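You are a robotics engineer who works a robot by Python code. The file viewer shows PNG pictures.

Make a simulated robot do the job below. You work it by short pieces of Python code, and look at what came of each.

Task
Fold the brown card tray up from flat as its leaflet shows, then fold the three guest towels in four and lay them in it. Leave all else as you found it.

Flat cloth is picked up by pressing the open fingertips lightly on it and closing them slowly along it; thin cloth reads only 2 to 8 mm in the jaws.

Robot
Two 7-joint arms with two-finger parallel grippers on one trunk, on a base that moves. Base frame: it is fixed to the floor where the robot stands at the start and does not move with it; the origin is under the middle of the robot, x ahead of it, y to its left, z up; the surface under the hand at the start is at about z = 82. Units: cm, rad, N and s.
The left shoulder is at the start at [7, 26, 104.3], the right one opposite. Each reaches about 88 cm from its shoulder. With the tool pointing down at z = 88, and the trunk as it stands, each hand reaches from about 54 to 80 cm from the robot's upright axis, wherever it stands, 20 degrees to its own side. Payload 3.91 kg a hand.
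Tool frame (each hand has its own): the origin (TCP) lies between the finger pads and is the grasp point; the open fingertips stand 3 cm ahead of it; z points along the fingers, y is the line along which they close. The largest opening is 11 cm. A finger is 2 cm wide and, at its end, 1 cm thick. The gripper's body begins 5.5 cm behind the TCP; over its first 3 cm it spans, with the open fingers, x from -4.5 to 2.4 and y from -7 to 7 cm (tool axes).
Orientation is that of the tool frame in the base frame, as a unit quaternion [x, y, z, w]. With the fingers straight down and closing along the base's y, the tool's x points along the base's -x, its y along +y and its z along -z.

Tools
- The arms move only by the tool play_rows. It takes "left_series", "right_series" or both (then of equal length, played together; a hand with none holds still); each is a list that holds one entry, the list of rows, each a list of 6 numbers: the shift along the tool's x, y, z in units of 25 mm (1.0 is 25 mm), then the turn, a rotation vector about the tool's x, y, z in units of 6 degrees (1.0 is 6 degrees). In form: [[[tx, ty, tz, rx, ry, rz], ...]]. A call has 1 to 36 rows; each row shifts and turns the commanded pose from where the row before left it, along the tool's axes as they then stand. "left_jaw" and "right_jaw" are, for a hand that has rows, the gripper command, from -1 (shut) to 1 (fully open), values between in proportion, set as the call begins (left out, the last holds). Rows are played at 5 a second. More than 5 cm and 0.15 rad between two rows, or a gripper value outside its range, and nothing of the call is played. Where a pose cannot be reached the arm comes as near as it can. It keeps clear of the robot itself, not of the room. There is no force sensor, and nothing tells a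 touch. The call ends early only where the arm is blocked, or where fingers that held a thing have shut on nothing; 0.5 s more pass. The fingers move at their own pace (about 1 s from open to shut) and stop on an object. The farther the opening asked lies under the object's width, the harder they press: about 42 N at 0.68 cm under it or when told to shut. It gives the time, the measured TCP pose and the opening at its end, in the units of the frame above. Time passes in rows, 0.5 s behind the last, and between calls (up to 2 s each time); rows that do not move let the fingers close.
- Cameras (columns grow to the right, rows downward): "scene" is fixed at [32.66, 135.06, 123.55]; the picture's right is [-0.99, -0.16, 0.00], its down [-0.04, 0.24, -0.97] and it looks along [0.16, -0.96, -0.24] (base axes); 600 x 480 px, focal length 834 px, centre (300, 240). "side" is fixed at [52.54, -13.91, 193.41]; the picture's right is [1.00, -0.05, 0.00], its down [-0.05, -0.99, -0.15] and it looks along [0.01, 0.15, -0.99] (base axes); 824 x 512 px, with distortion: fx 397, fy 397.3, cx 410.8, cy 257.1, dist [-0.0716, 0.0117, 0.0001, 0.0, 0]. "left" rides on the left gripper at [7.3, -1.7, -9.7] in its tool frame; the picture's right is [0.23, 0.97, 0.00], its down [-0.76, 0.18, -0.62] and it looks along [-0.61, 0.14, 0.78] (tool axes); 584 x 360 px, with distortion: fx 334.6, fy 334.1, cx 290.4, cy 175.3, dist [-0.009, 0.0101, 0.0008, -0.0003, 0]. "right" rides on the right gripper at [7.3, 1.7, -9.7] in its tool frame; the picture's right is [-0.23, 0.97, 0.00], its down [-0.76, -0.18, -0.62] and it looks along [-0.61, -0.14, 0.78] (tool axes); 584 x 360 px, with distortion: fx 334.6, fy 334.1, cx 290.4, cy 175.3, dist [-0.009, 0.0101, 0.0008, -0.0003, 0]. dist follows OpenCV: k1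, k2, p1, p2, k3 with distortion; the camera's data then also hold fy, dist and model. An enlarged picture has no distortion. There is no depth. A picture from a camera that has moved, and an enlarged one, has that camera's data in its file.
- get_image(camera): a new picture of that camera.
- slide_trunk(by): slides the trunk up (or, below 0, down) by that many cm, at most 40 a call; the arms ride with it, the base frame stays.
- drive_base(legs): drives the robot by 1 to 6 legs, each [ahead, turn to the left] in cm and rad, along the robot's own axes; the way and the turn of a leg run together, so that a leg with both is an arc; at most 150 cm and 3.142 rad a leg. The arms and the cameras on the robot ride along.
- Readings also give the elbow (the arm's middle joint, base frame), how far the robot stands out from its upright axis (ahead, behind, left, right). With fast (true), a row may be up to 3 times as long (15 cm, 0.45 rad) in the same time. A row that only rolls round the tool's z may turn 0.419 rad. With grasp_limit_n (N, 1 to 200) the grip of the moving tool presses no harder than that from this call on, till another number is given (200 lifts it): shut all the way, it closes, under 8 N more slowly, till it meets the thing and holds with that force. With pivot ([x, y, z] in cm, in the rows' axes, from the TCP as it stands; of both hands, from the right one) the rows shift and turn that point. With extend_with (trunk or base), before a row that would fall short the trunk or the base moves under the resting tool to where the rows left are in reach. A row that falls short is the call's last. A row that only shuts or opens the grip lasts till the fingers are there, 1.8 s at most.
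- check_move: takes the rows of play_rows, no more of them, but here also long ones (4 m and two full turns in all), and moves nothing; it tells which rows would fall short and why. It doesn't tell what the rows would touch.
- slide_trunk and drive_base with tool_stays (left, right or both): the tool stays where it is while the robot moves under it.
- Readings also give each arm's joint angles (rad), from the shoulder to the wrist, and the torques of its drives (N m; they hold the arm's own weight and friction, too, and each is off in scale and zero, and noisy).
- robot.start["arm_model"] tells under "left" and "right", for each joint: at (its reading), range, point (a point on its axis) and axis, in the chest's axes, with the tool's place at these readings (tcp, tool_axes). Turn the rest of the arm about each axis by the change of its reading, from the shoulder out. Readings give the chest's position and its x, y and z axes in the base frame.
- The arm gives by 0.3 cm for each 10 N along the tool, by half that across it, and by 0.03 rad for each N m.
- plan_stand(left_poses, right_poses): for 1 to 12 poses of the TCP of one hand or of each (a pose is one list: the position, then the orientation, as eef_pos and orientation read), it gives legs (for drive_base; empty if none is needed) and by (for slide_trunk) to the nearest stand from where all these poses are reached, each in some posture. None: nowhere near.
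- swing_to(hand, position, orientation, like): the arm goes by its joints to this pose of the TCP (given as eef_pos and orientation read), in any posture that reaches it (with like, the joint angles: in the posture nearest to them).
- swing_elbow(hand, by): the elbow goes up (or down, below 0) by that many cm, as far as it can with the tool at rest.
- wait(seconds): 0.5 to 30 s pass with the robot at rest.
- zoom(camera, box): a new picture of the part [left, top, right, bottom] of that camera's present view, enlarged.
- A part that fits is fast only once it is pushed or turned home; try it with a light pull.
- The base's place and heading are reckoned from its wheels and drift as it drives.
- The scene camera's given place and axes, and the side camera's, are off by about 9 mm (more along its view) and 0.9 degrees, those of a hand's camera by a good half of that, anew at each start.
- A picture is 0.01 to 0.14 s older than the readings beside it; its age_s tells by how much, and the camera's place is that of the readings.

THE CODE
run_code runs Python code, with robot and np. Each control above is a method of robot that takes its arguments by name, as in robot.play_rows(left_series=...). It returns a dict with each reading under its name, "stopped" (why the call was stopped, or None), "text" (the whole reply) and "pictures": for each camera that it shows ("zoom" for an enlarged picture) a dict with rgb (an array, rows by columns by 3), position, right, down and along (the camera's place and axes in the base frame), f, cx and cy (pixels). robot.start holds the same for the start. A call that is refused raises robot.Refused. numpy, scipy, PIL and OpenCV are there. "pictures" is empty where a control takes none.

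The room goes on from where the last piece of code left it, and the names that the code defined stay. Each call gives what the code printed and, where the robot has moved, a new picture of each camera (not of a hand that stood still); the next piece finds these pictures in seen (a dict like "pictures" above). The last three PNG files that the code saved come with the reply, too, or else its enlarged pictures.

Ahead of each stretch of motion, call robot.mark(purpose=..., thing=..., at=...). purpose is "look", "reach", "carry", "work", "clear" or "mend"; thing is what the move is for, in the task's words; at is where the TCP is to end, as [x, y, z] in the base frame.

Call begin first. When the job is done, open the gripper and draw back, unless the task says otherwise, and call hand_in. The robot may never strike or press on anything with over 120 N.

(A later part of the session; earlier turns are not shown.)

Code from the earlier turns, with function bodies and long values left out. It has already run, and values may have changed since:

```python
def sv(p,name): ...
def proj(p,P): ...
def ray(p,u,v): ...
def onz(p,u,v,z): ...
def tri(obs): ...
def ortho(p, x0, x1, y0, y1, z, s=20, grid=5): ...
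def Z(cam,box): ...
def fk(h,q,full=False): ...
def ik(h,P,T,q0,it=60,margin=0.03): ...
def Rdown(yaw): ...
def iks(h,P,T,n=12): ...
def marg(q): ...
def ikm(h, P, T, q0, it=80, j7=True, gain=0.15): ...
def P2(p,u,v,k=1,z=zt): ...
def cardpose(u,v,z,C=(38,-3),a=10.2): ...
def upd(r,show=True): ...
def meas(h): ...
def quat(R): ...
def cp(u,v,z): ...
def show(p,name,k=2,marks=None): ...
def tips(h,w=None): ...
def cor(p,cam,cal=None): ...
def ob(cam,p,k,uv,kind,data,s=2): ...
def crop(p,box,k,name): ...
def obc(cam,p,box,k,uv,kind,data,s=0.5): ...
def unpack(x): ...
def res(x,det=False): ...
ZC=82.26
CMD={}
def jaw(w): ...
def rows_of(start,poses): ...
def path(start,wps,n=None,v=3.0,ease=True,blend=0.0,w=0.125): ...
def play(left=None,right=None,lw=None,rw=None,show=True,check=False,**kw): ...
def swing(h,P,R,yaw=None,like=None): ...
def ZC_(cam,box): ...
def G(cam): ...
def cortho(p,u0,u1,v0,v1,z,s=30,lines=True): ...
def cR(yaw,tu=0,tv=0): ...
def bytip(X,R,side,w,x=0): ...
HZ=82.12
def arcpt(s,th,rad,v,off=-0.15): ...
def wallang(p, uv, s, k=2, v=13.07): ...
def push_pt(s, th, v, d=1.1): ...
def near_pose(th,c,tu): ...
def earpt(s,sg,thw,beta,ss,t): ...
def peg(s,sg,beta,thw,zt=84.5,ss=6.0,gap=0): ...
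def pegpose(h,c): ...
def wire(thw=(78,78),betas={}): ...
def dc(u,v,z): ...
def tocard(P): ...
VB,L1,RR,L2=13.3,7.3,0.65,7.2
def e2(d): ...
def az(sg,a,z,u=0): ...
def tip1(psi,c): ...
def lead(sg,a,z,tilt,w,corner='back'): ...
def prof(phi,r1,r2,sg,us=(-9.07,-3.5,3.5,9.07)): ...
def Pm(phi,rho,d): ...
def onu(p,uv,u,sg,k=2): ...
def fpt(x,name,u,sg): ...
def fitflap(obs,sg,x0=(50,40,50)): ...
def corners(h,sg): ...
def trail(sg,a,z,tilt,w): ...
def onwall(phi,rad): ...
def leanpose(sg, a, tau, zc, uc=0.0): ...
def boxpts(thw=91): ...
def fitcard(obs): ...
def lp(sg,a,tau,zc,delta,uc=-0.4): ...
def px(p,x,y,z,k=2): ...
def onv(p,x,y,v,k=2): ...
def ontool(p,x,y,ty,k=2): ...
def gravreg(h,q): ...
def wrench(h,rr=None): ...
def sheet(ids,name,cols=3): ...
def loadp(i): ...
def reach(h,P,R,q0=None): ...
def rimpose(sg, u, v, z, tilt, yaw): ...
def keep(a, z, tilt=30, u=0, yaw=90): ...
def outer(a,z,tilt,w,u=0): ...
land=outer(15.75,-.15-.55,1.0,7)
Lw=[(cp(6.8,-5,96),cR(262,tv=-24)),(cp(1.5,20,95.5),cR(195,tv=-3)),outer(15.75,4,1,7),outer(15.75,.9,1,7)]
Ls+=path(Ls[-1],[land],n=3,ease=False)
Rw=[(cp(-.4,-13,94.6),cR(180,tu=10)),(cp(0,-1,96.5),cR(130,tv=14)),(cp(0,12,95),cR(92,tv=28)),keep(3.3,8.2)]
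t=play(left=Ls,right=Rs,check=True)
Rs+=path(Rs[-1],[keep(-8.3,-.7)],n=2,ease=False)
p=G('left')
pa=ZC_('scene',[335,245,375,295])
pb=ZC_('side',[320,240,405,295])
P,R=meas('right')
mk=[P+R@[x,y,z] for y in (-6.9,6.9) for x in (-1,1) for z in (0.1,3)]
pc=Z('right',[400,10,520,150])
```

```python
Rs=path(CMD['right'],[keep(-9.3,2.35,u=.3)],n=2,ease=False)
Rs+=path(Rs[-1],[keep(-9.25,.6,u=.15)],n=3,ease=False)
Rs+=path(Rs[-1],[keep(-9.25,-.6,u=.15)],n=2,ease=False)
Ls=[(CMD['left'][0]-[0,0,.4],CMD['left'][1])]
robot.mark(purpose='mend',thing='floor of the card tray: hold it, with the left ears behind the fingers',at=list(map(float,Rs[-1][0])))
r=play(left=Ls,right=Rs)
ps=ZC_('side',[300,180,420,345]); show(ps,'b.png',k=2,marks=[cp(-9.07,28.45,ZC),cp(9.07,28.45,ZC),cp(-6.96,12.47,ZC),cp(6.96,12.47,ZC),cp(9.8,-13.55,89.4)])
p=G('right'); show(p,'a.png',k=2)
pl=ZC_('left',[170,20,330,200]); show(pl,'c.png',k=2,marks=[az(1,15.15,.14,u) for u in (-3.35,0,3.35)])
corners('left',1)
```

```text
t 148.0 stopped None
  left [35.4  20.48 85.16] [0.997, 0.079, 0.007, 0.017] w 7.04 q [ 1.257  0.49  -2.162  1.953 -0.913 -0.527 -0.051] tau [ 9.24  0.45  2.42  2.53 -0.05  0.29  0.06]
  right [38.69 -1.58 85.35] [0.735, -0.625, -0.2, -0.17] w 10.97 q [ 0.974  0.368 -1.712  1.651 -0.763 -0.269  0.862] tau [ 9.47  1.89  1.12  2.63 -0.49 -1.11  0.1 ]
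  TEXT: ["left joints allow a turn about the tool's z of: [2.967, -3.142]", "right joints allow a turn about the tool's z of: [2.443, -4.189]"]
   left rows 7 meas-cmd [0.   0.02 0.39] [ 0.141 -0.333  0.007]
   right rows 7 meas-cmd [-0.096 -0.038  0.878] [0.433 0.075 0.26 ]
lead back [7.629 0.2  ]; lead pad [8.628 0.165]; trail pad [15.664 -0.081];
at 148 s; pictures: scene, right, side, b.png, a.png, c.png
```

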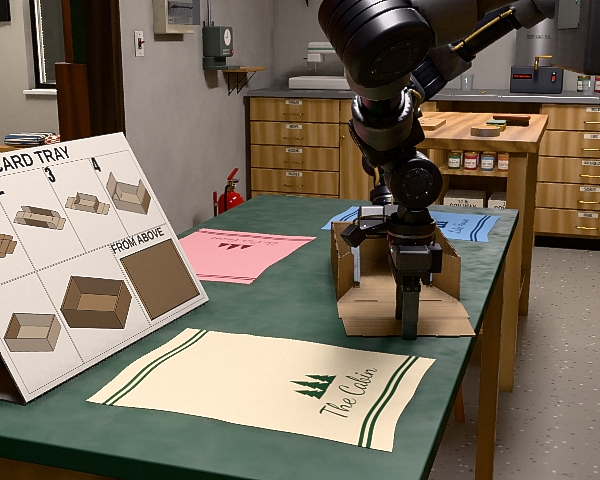

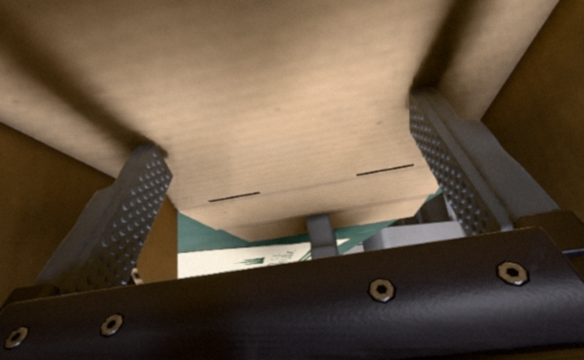

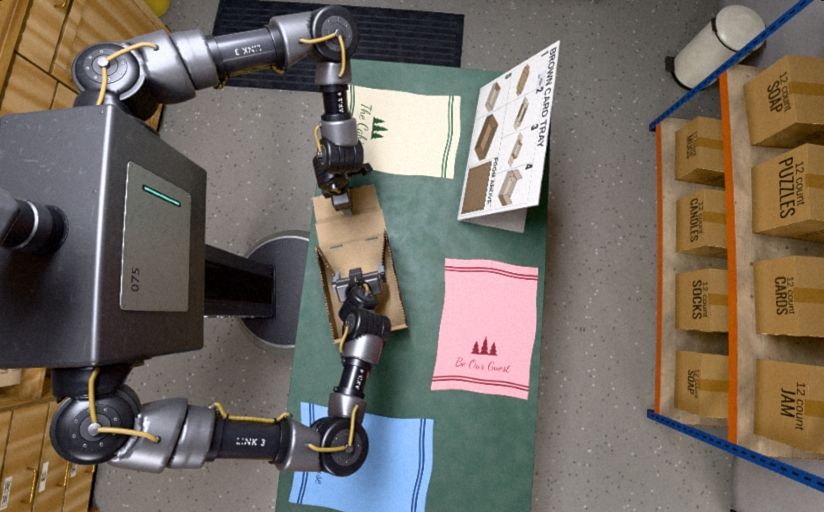

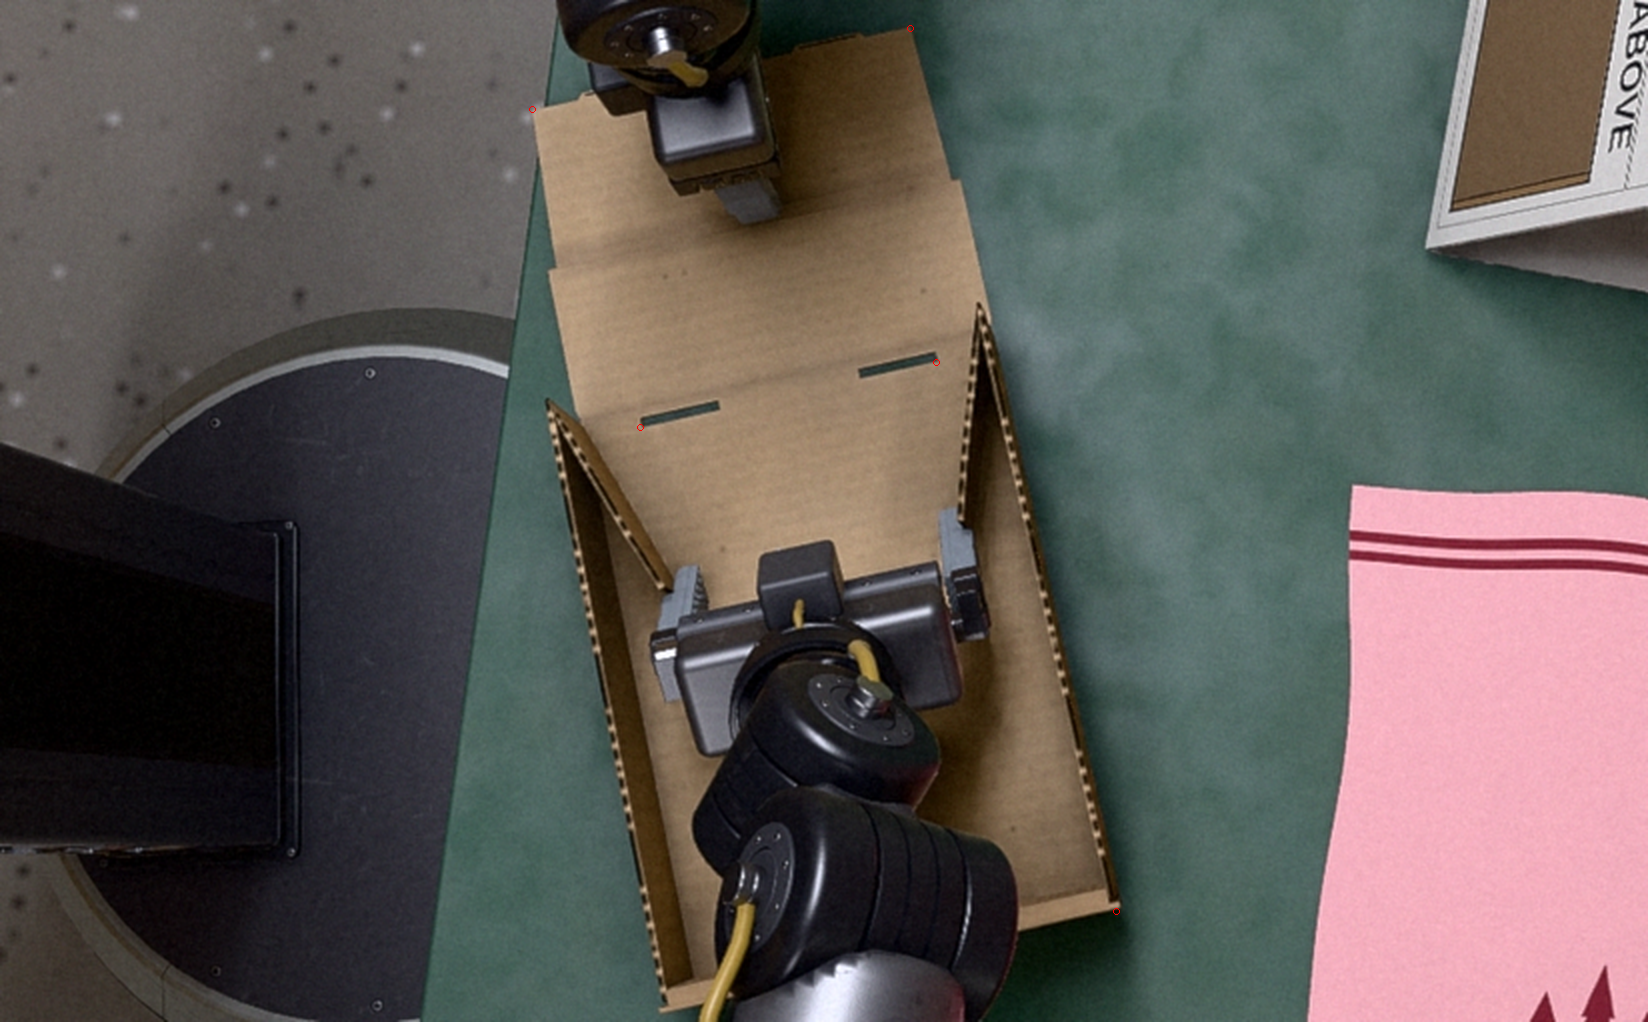

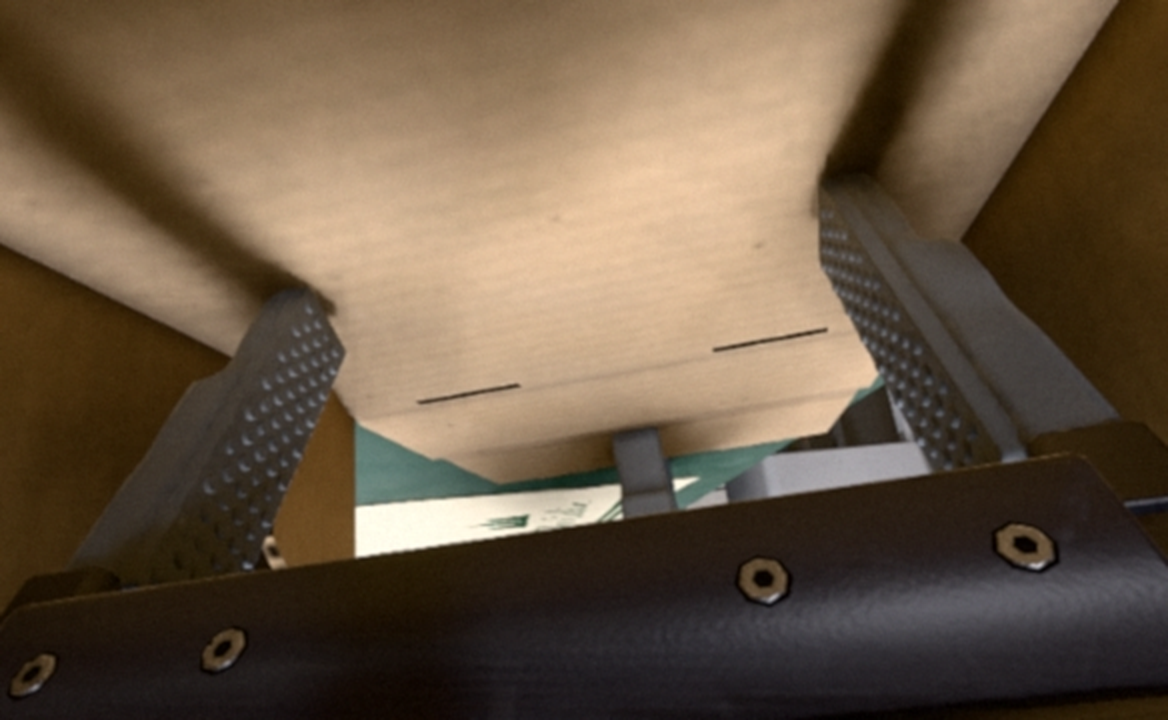

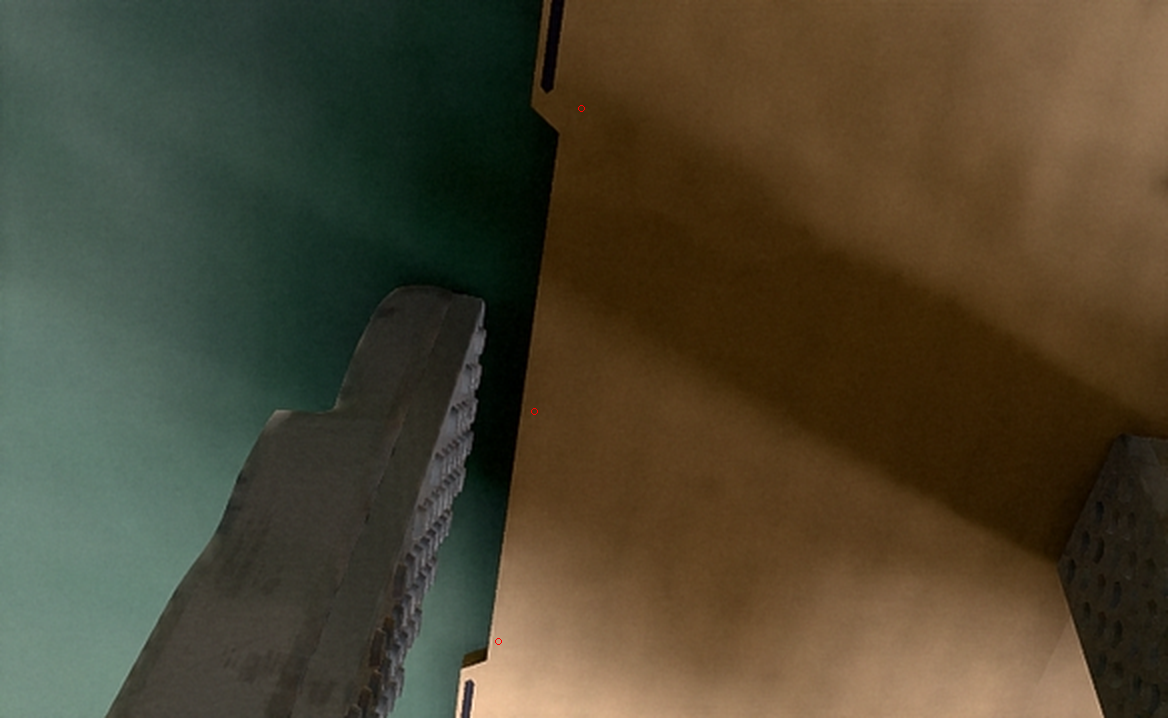

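```python
pts=[(15.55,-.17),(15.35,-.17),(15.14,-.17),(15.04,-.13),(14.9,.05),(14.77,.3),(14.62,.75),(14.42,1.55),(14.1,2.45)]+[tuple(tip1(s,.47)) for s in (31,41)]
Ls=[outer(a,z,3.7,7.03,u=.15) for a,z in pts]
robot.mark(purpose='work',thing='left end flap of the card tray: lift its edge',at=list(map(float,Ls[-1][0])))
r=play(left=Ls); corners('left',1)
p=ZC_('scene',[320,215,490,350]); show(p,'a.png',k=2)
p=G('left'); show(p,'b.png',k=2)
```

```text
t 150.7 stopped None
  left [35.46 18.5  89.72] [0.997, 0.078, 0.005, 0.021] w 7.13 q [ 1.344  0.452 -2.119  2.07  -1.026 -0.489  0.117] tau [12.6  -1.97  9.22  4.39  2.67  0.05  0.06]
  right [38.69 -1.57 85.35] [0.735, -0.626, -0.198, -0.169] w 10.97 q [ 0.974  0.37  -1.712  1.656 -0.764 -0.272  0.866] tau [10.77  1.12  1.63  2.09 -0.05 -0.84  0.09]
  TEXT: ["left joints allow a turn about the tool's z of: [3.142, -2.967]"]
   left rows 11 meas-cmd [-0.233  0.489 -0.099] [ 1.301 -0.183 -0.03 ]
lead back [5.597 4.797]; lead pad [6.596 4.755]; trail pad [13.719  4.451];
at 151 s; pictures: scene, left, side, a.png, b.png
```

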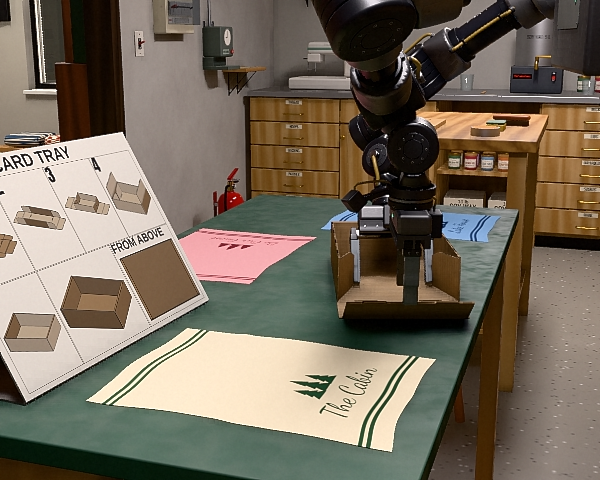

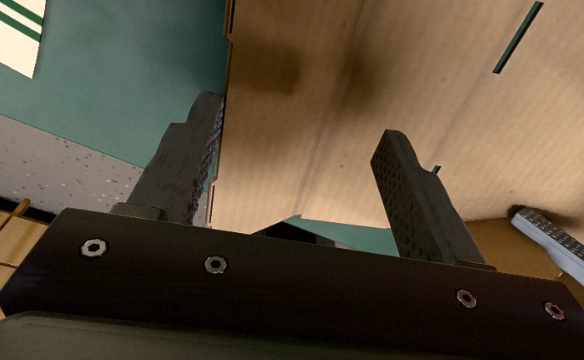

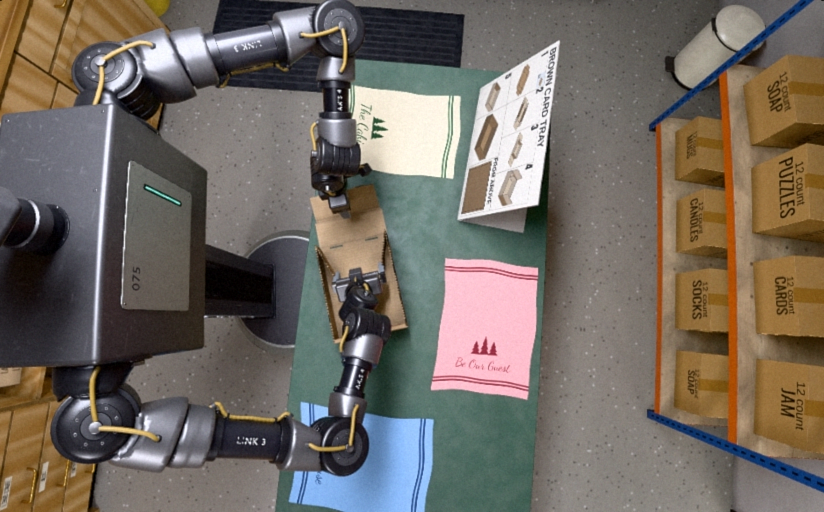

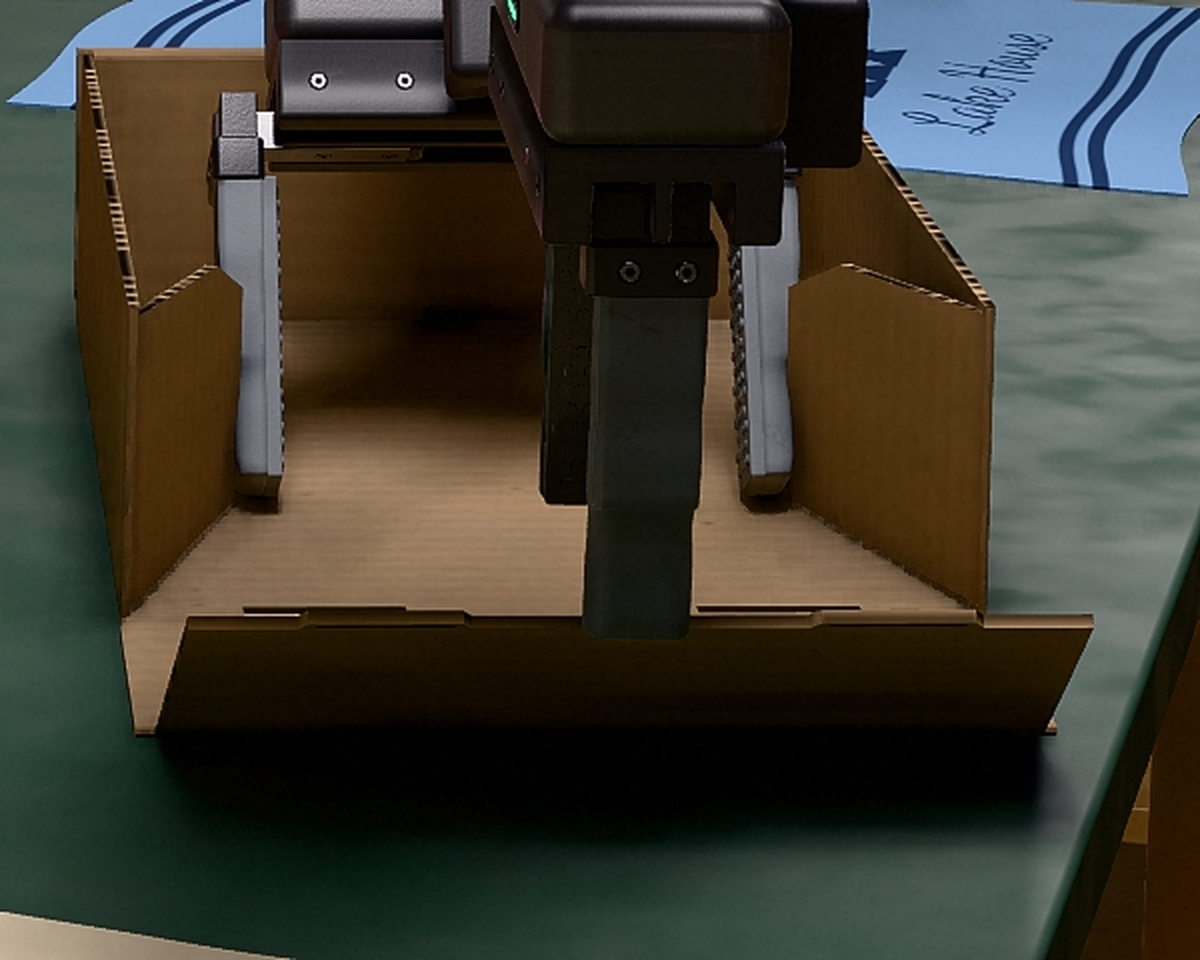

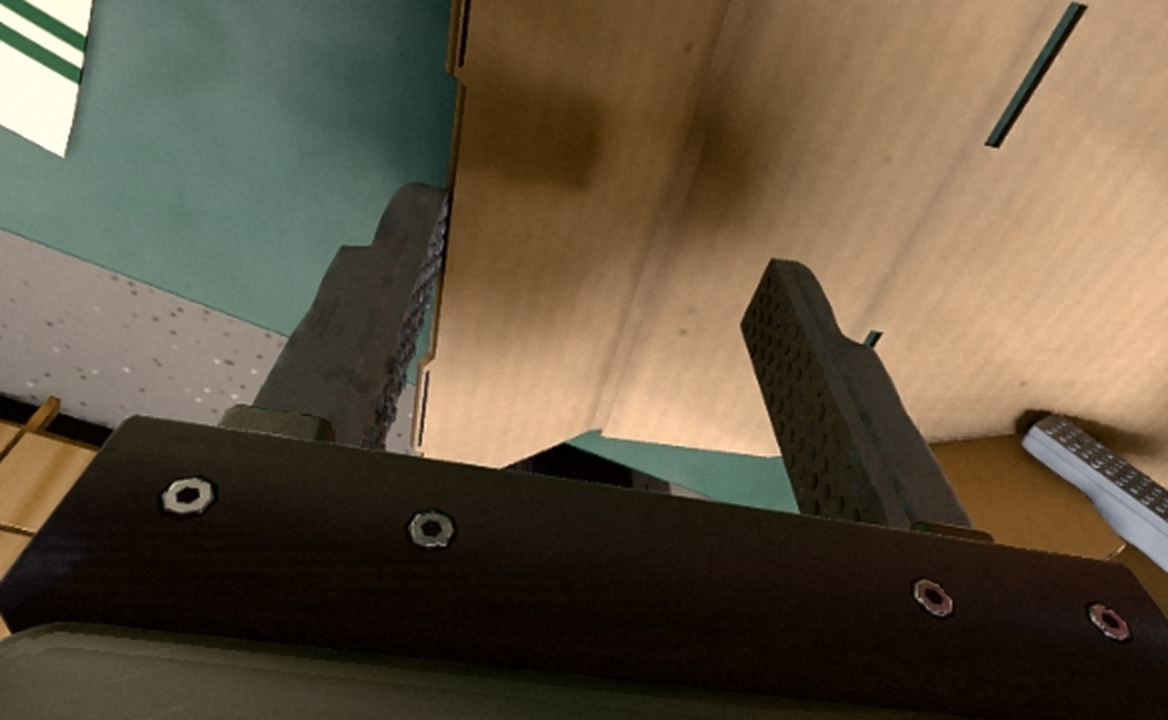

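```python
pts=[tip1(s,.45) for s in (52,64,76,88,99,109,115,117)]+[tip1(s,c) for s,c in ((110,.45),(96,.38),(80,.25),(66,0),(56,-1))]
Ls=[outer(a,z,3.7,7.03,u=.15) for a,z in pts]
def lead2(a,z,tilt,w,u): P,R=lead(1,a,z,tilt,w); return (P+dc(u,0,0),R)
Ls+=path(Ls[-1],[lead2(9,8.1,7,7,-2),lead2(14.6,7.9,13,7,-4.5)],n=5,ease=False)
robot.mark(purpose='work',thing='left end flap of the card tray: crease the inner wall',at=list(map(float,Ls[-1][0])))
r=play(left=Ls); corners('left',1)
pq=ZC_('scene',[320,215,490,350]); show(pq,'a.png',k=2,marks=prof(0,16,37,1))
p=G('left'); show(p,'b.png',k=2,marks=prof(0,16,37,1))
```

```text
t 155.4 stopped None
  left [29.5  27.09 91.82] [0.991, 0.078, 0.013, 0.107] w 7.04 q [ 1.272  0.935 -2.112  2.299 -0.789 -0.588 -0.321] tau [10.47  2.06  5.46  3.79  0.32  0.03 -0.08]
  right [38.69 -1.57 85.35] [0.735, -0.625, -0.2, -0.17] w 10.97 q [ 0.974  0.368 -1.712  1.655 -0.763 -0.272  0.864] tau [10.38  1.02  1.32  1.65 -0.39 -1.07  0.14]
  TEXT: ["left joints allow a turn about the tool's z of: [2.618, -3.316]"]
   left rows 18 meas-cmd [-0.054  0.034 -0.111] [ 0.708 -0.414  0.07 ]
lead back [14.644  7.738]; lead pad [15.621  7.524]; trail pad [22.497  6.016];
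at 155 s; pictures: scene, left, side, a.png, b.png
```

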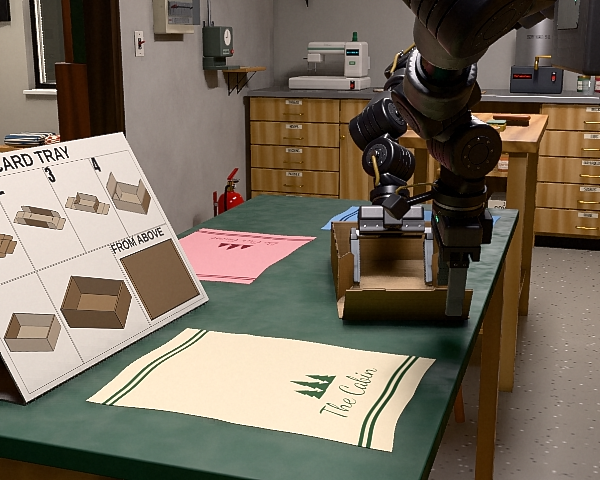

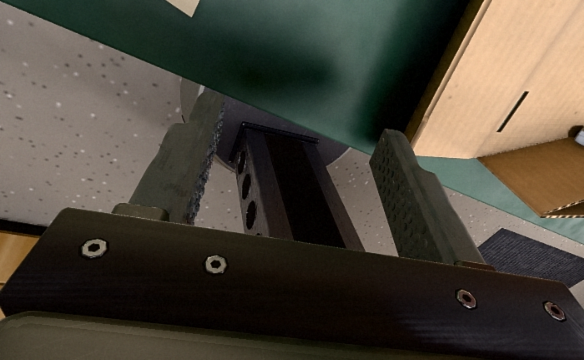

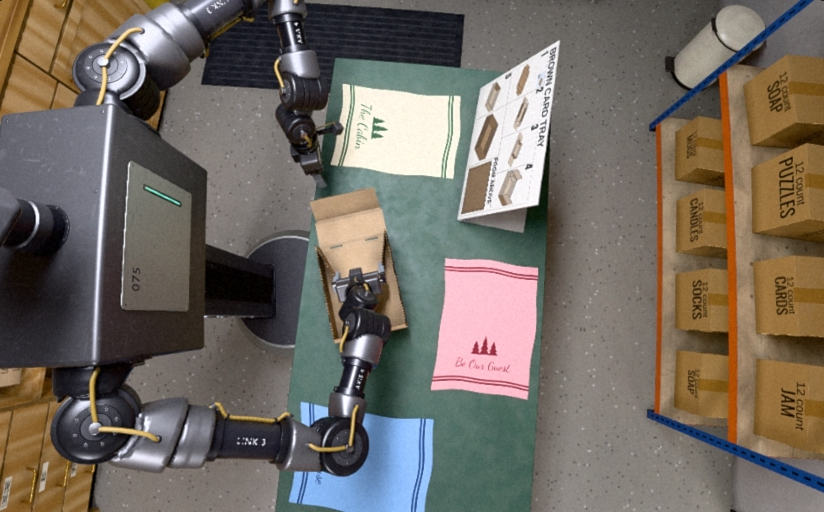

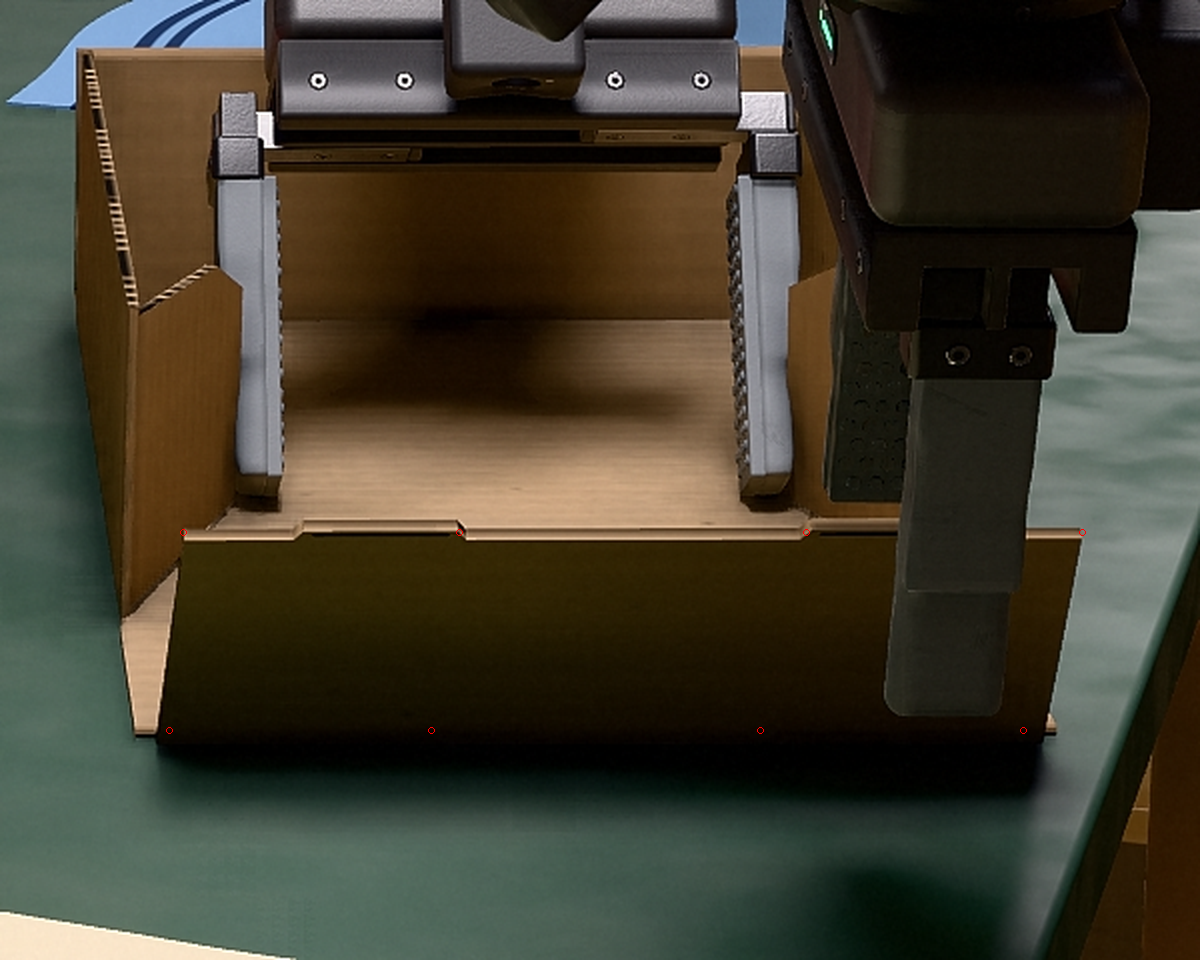

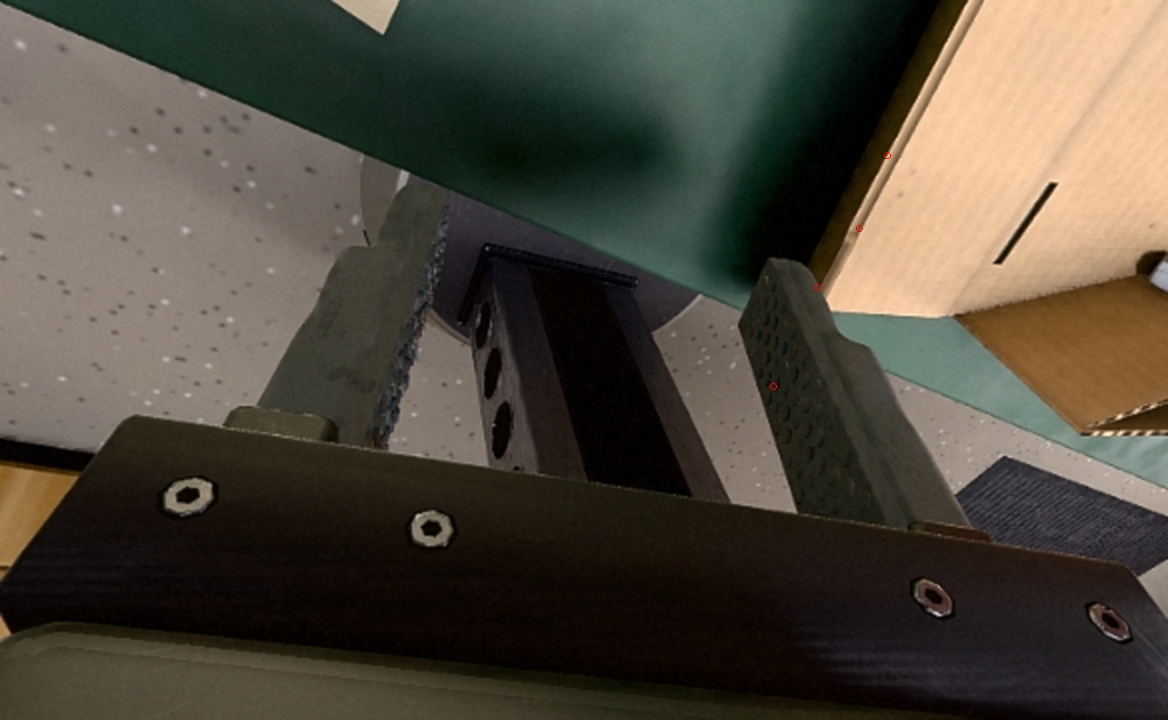

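```python
UL=-4.7
pts=[(13.7,5.6),(12.5,3.2),(11.3,2.95),(10.1,3.2),(9,3.6)]+[tuple(Pm(f,r_,d)) for f,r_,d in ((10,76,2.9),(20,78,2.8),(30,80,2.7),(40,82,2.55),(48,83,2.45))]
Ls=[lead2(a,z,15,5,UL) for a,z in pts]
Ls+=[lead2(3.53,7.99,t,5,UL) for t in (20,27,34,41,48,54,57)]
t=play(left=Ls,check=True)
if 'every row is in reach' in t:
    robot.mark(purpose='work',thing='left end wall of the card tray: raise it',at=list(map(float,Ls[-1][0])))
    r=play(left=Ls,lw=5); corners('left',1)
    pq=ZC_('scene',[320,215,490,350]); show(pq,'a.png',k=2,marks=prof(35,36,58,1))
    p=G('left'); show(p,'b.png',k=2,marks=prof(35,36,58,1))
    ps=ZC_('side',[300,180,420,300]); show(ps,'c.png',k=2,marks=prof(35,36,58,1))
```

```text
every row is in reach
t 159.2 stopped None
  left [31.16 15.7  88.65] [0.876, 0.07, 0.042, 0.476] w 5.02 q [ 0.775  0.955 -1.906  1.972  0.023  0.007 -0.967] tau [ 8.    4.62  5.62  5.66  1.08  0.64 -0.13]
  right [38.69 -1.56 85.35] [0.735, -0.626, -0.199, -0.169] w 10.97 q [ 0.974  0.37  -1.712  1.656 -0.763 -0.272  0.866] tau [10.5   0.79  1.32  1.76 -0.25 -0.95  0.09]
  TEXT: ["left joints allow a turn about the tool's z of: [2.094, -4.014]"]
   left rows 17 meas-cmd [-0.026  0.239 -0.159] [-0.006 -0.404  0.364]
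lead back [3.766 7.845]; lead pad [4.31  7.006]; trail pad [7.039 2.793];
at 159 s; pictures: scene, left, side, a.png, b.png, c.png
```

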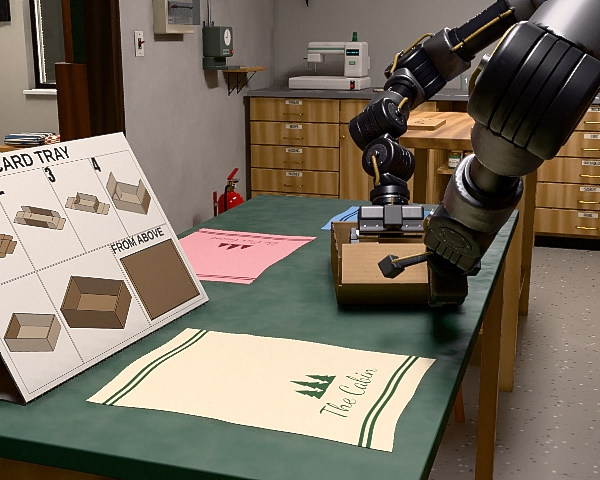

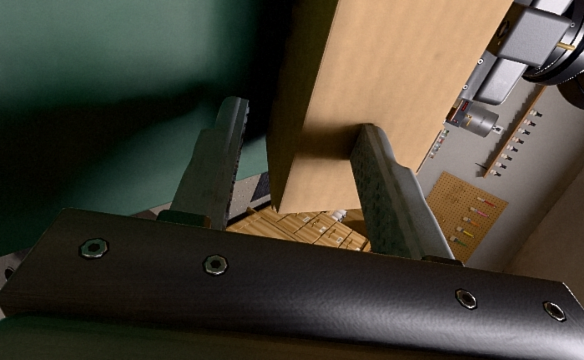

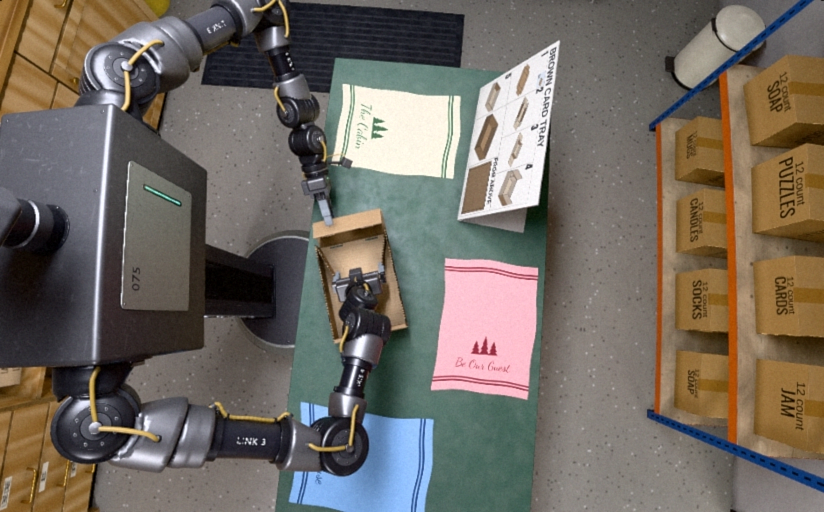

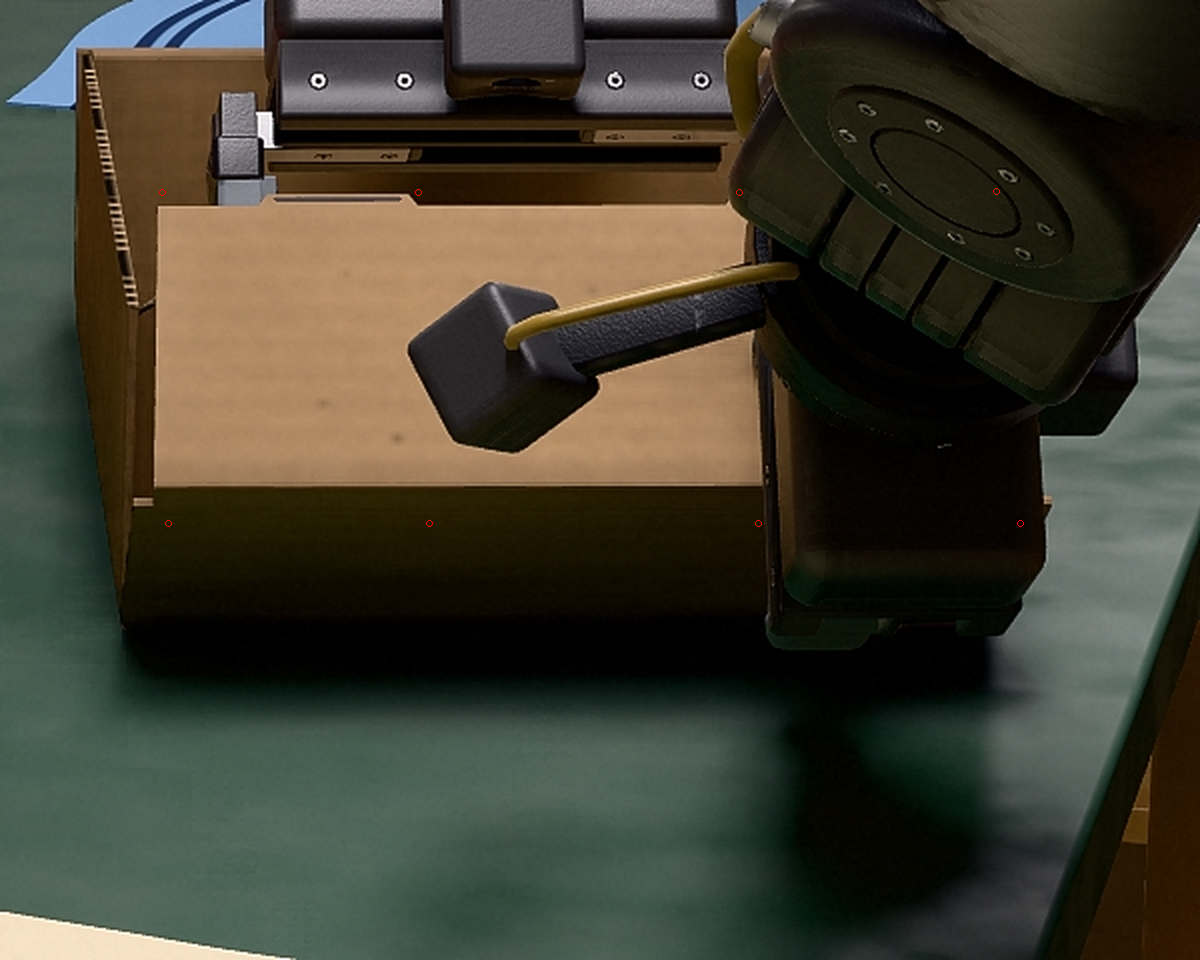

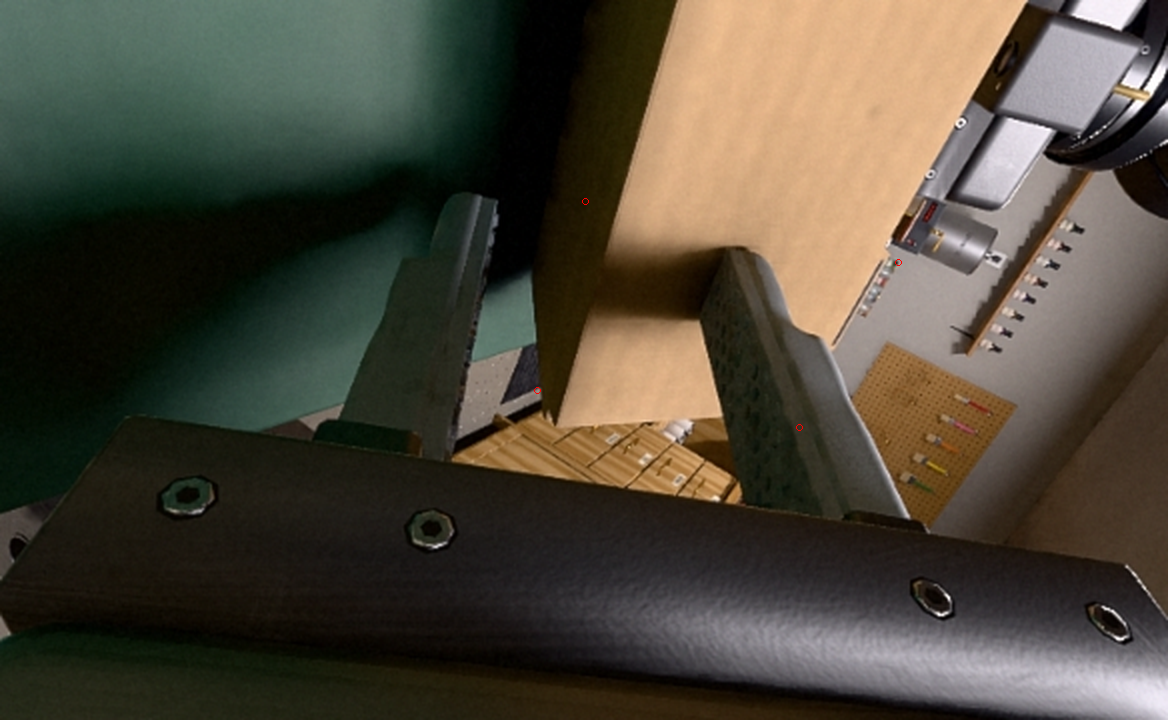

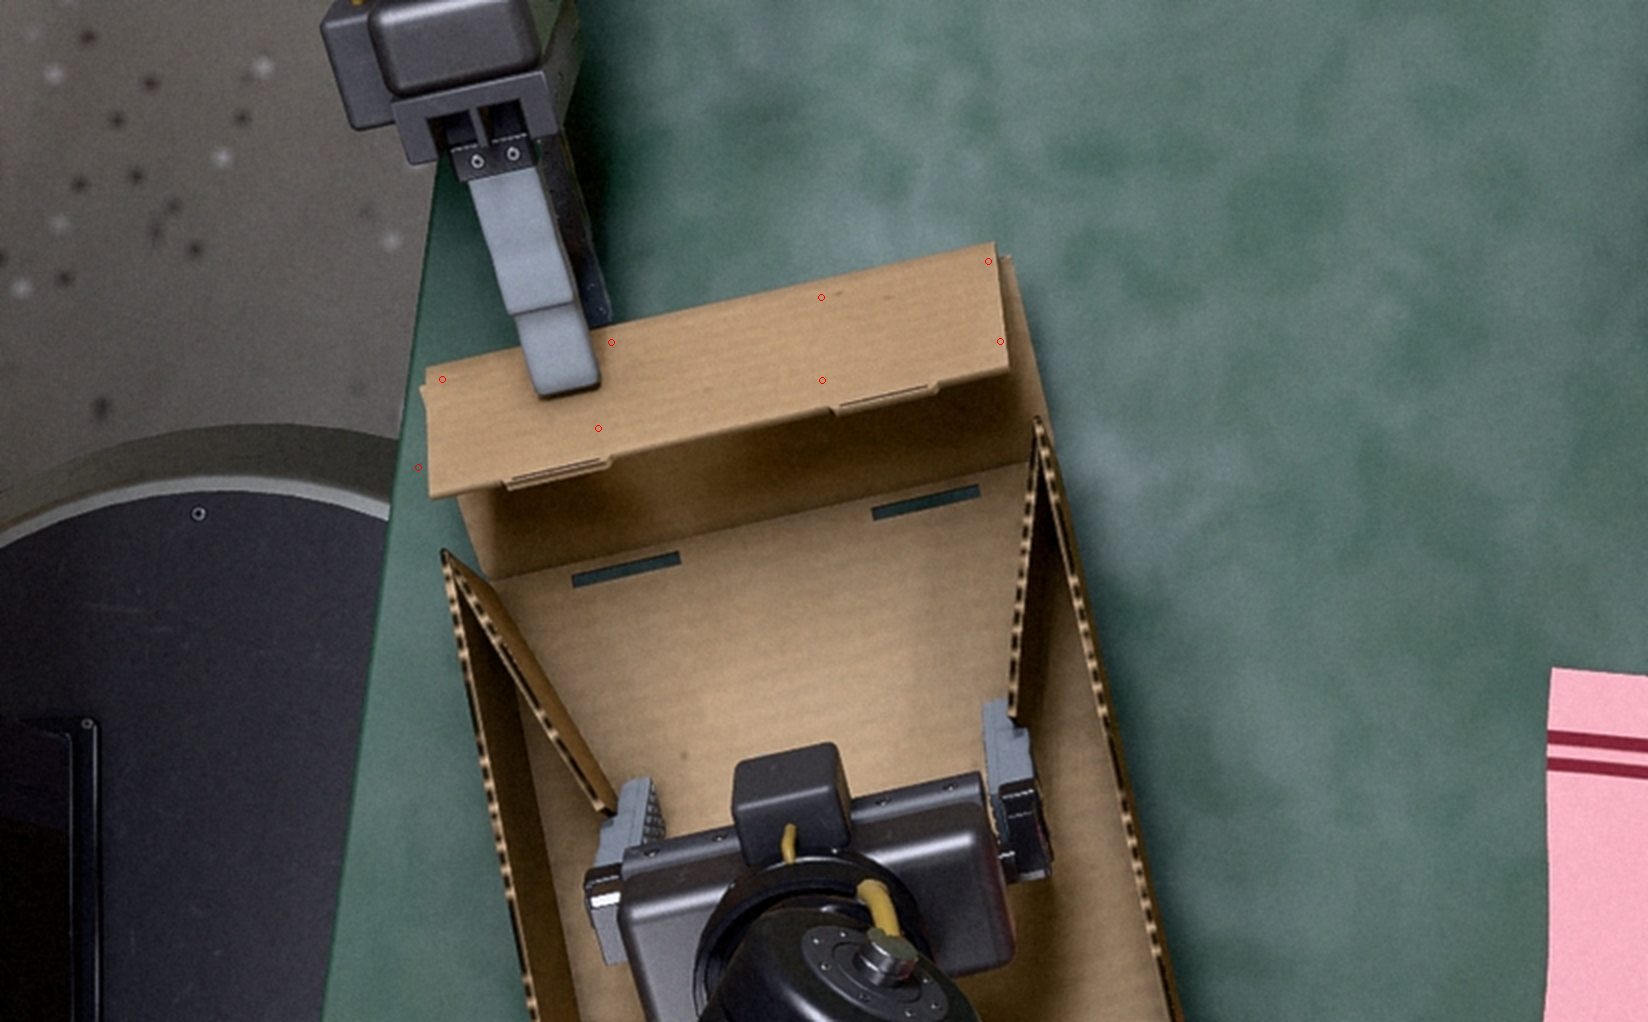

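```python
seq=[((6.3,3.0),57)]+[(tuple(onwall(f,rr_)),t) for f,rr_,t in ((31,6.5,57),(38,6.45,56),(46,6.35,55),(54,6.25,54),(62,6.15,53),(70,6.05,52),(78,5.95,50.5),(85,5.85,49),(90,5.8,48))]
Ls=[outer(a,z,t,5,UL) for (a,z),t in seq]
t=play(left=Ls,check=True)
if 'every row is in reach' in t:
    robot.mark(purpose='work',thing='left end wall of the card tray: stand it upright against the ears',at=list(map(float,Ls[-1][0])))
    r=play(left=Ls,rw=5); corners('left',1)
    pq=ZC_('scene',[320,215,490,350]); show(pq,'a.png',k=2,marks=prof(90,25,40,1))
    p=G('right'); show(p,'b.png',k=2)
    ps=ZC_('side',[300,210,420,345]); show(ps,'c.png',k=2,marks=prof(90,25,40,1)+[cp(9.8,-13.55,89.4)])
```

```text
every row is in reach
t 161.9 stopped stopped in row 10 (right hand): the held thing left the tool; the commanded pose is now the measured one
  left [32.39  9.07 91.67] [0.908, 0.073, 0.034, 0.411] w 5.05 q [ 0.911  0.796 -1.901  2.115 -0.148 -0.36  -0.759] tau [ 9.4   3.12  5.85  5.63  1.2   0.66 -0.1 ]
  right [38.97 -1.47 85.39] [0.734, -0.627, -0.199, -0.17] w 4.93 q [ 0.972  0.368 -1.707  1.656 -0.766 -0.278  0.866] tau [17.18  0.52  6.21  5.84  0.68  0.26 -0.01]
  TEXT: ["left joints allow a turn about the tool's z of: [2.269, -3.84]", "right joints allow a turn about the tool's z of: [2.443, -4.189]", 'stopped in row 10 (right hand): the held thing left the tool; the commanded pose is now the measured one']
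   left rows 10 meas-cmd [ 0.072  0.765 -0.115] [-0.69  -0.212  0.248]
   right rows 10 meas-cmd [0.184 0.072 0.918] [0.335 0.052 0.001]
STOPPED stopped in row 10 (right hand): the held thing left the tool; the commanded pose is now the measured one
lead back [-3.129 10.219]; lead pad [-2.469  9.468]; trail pad [0.863 5.673];
at 162 s; pictures: scene, right, left, side, a.png, b.png, c.png
```

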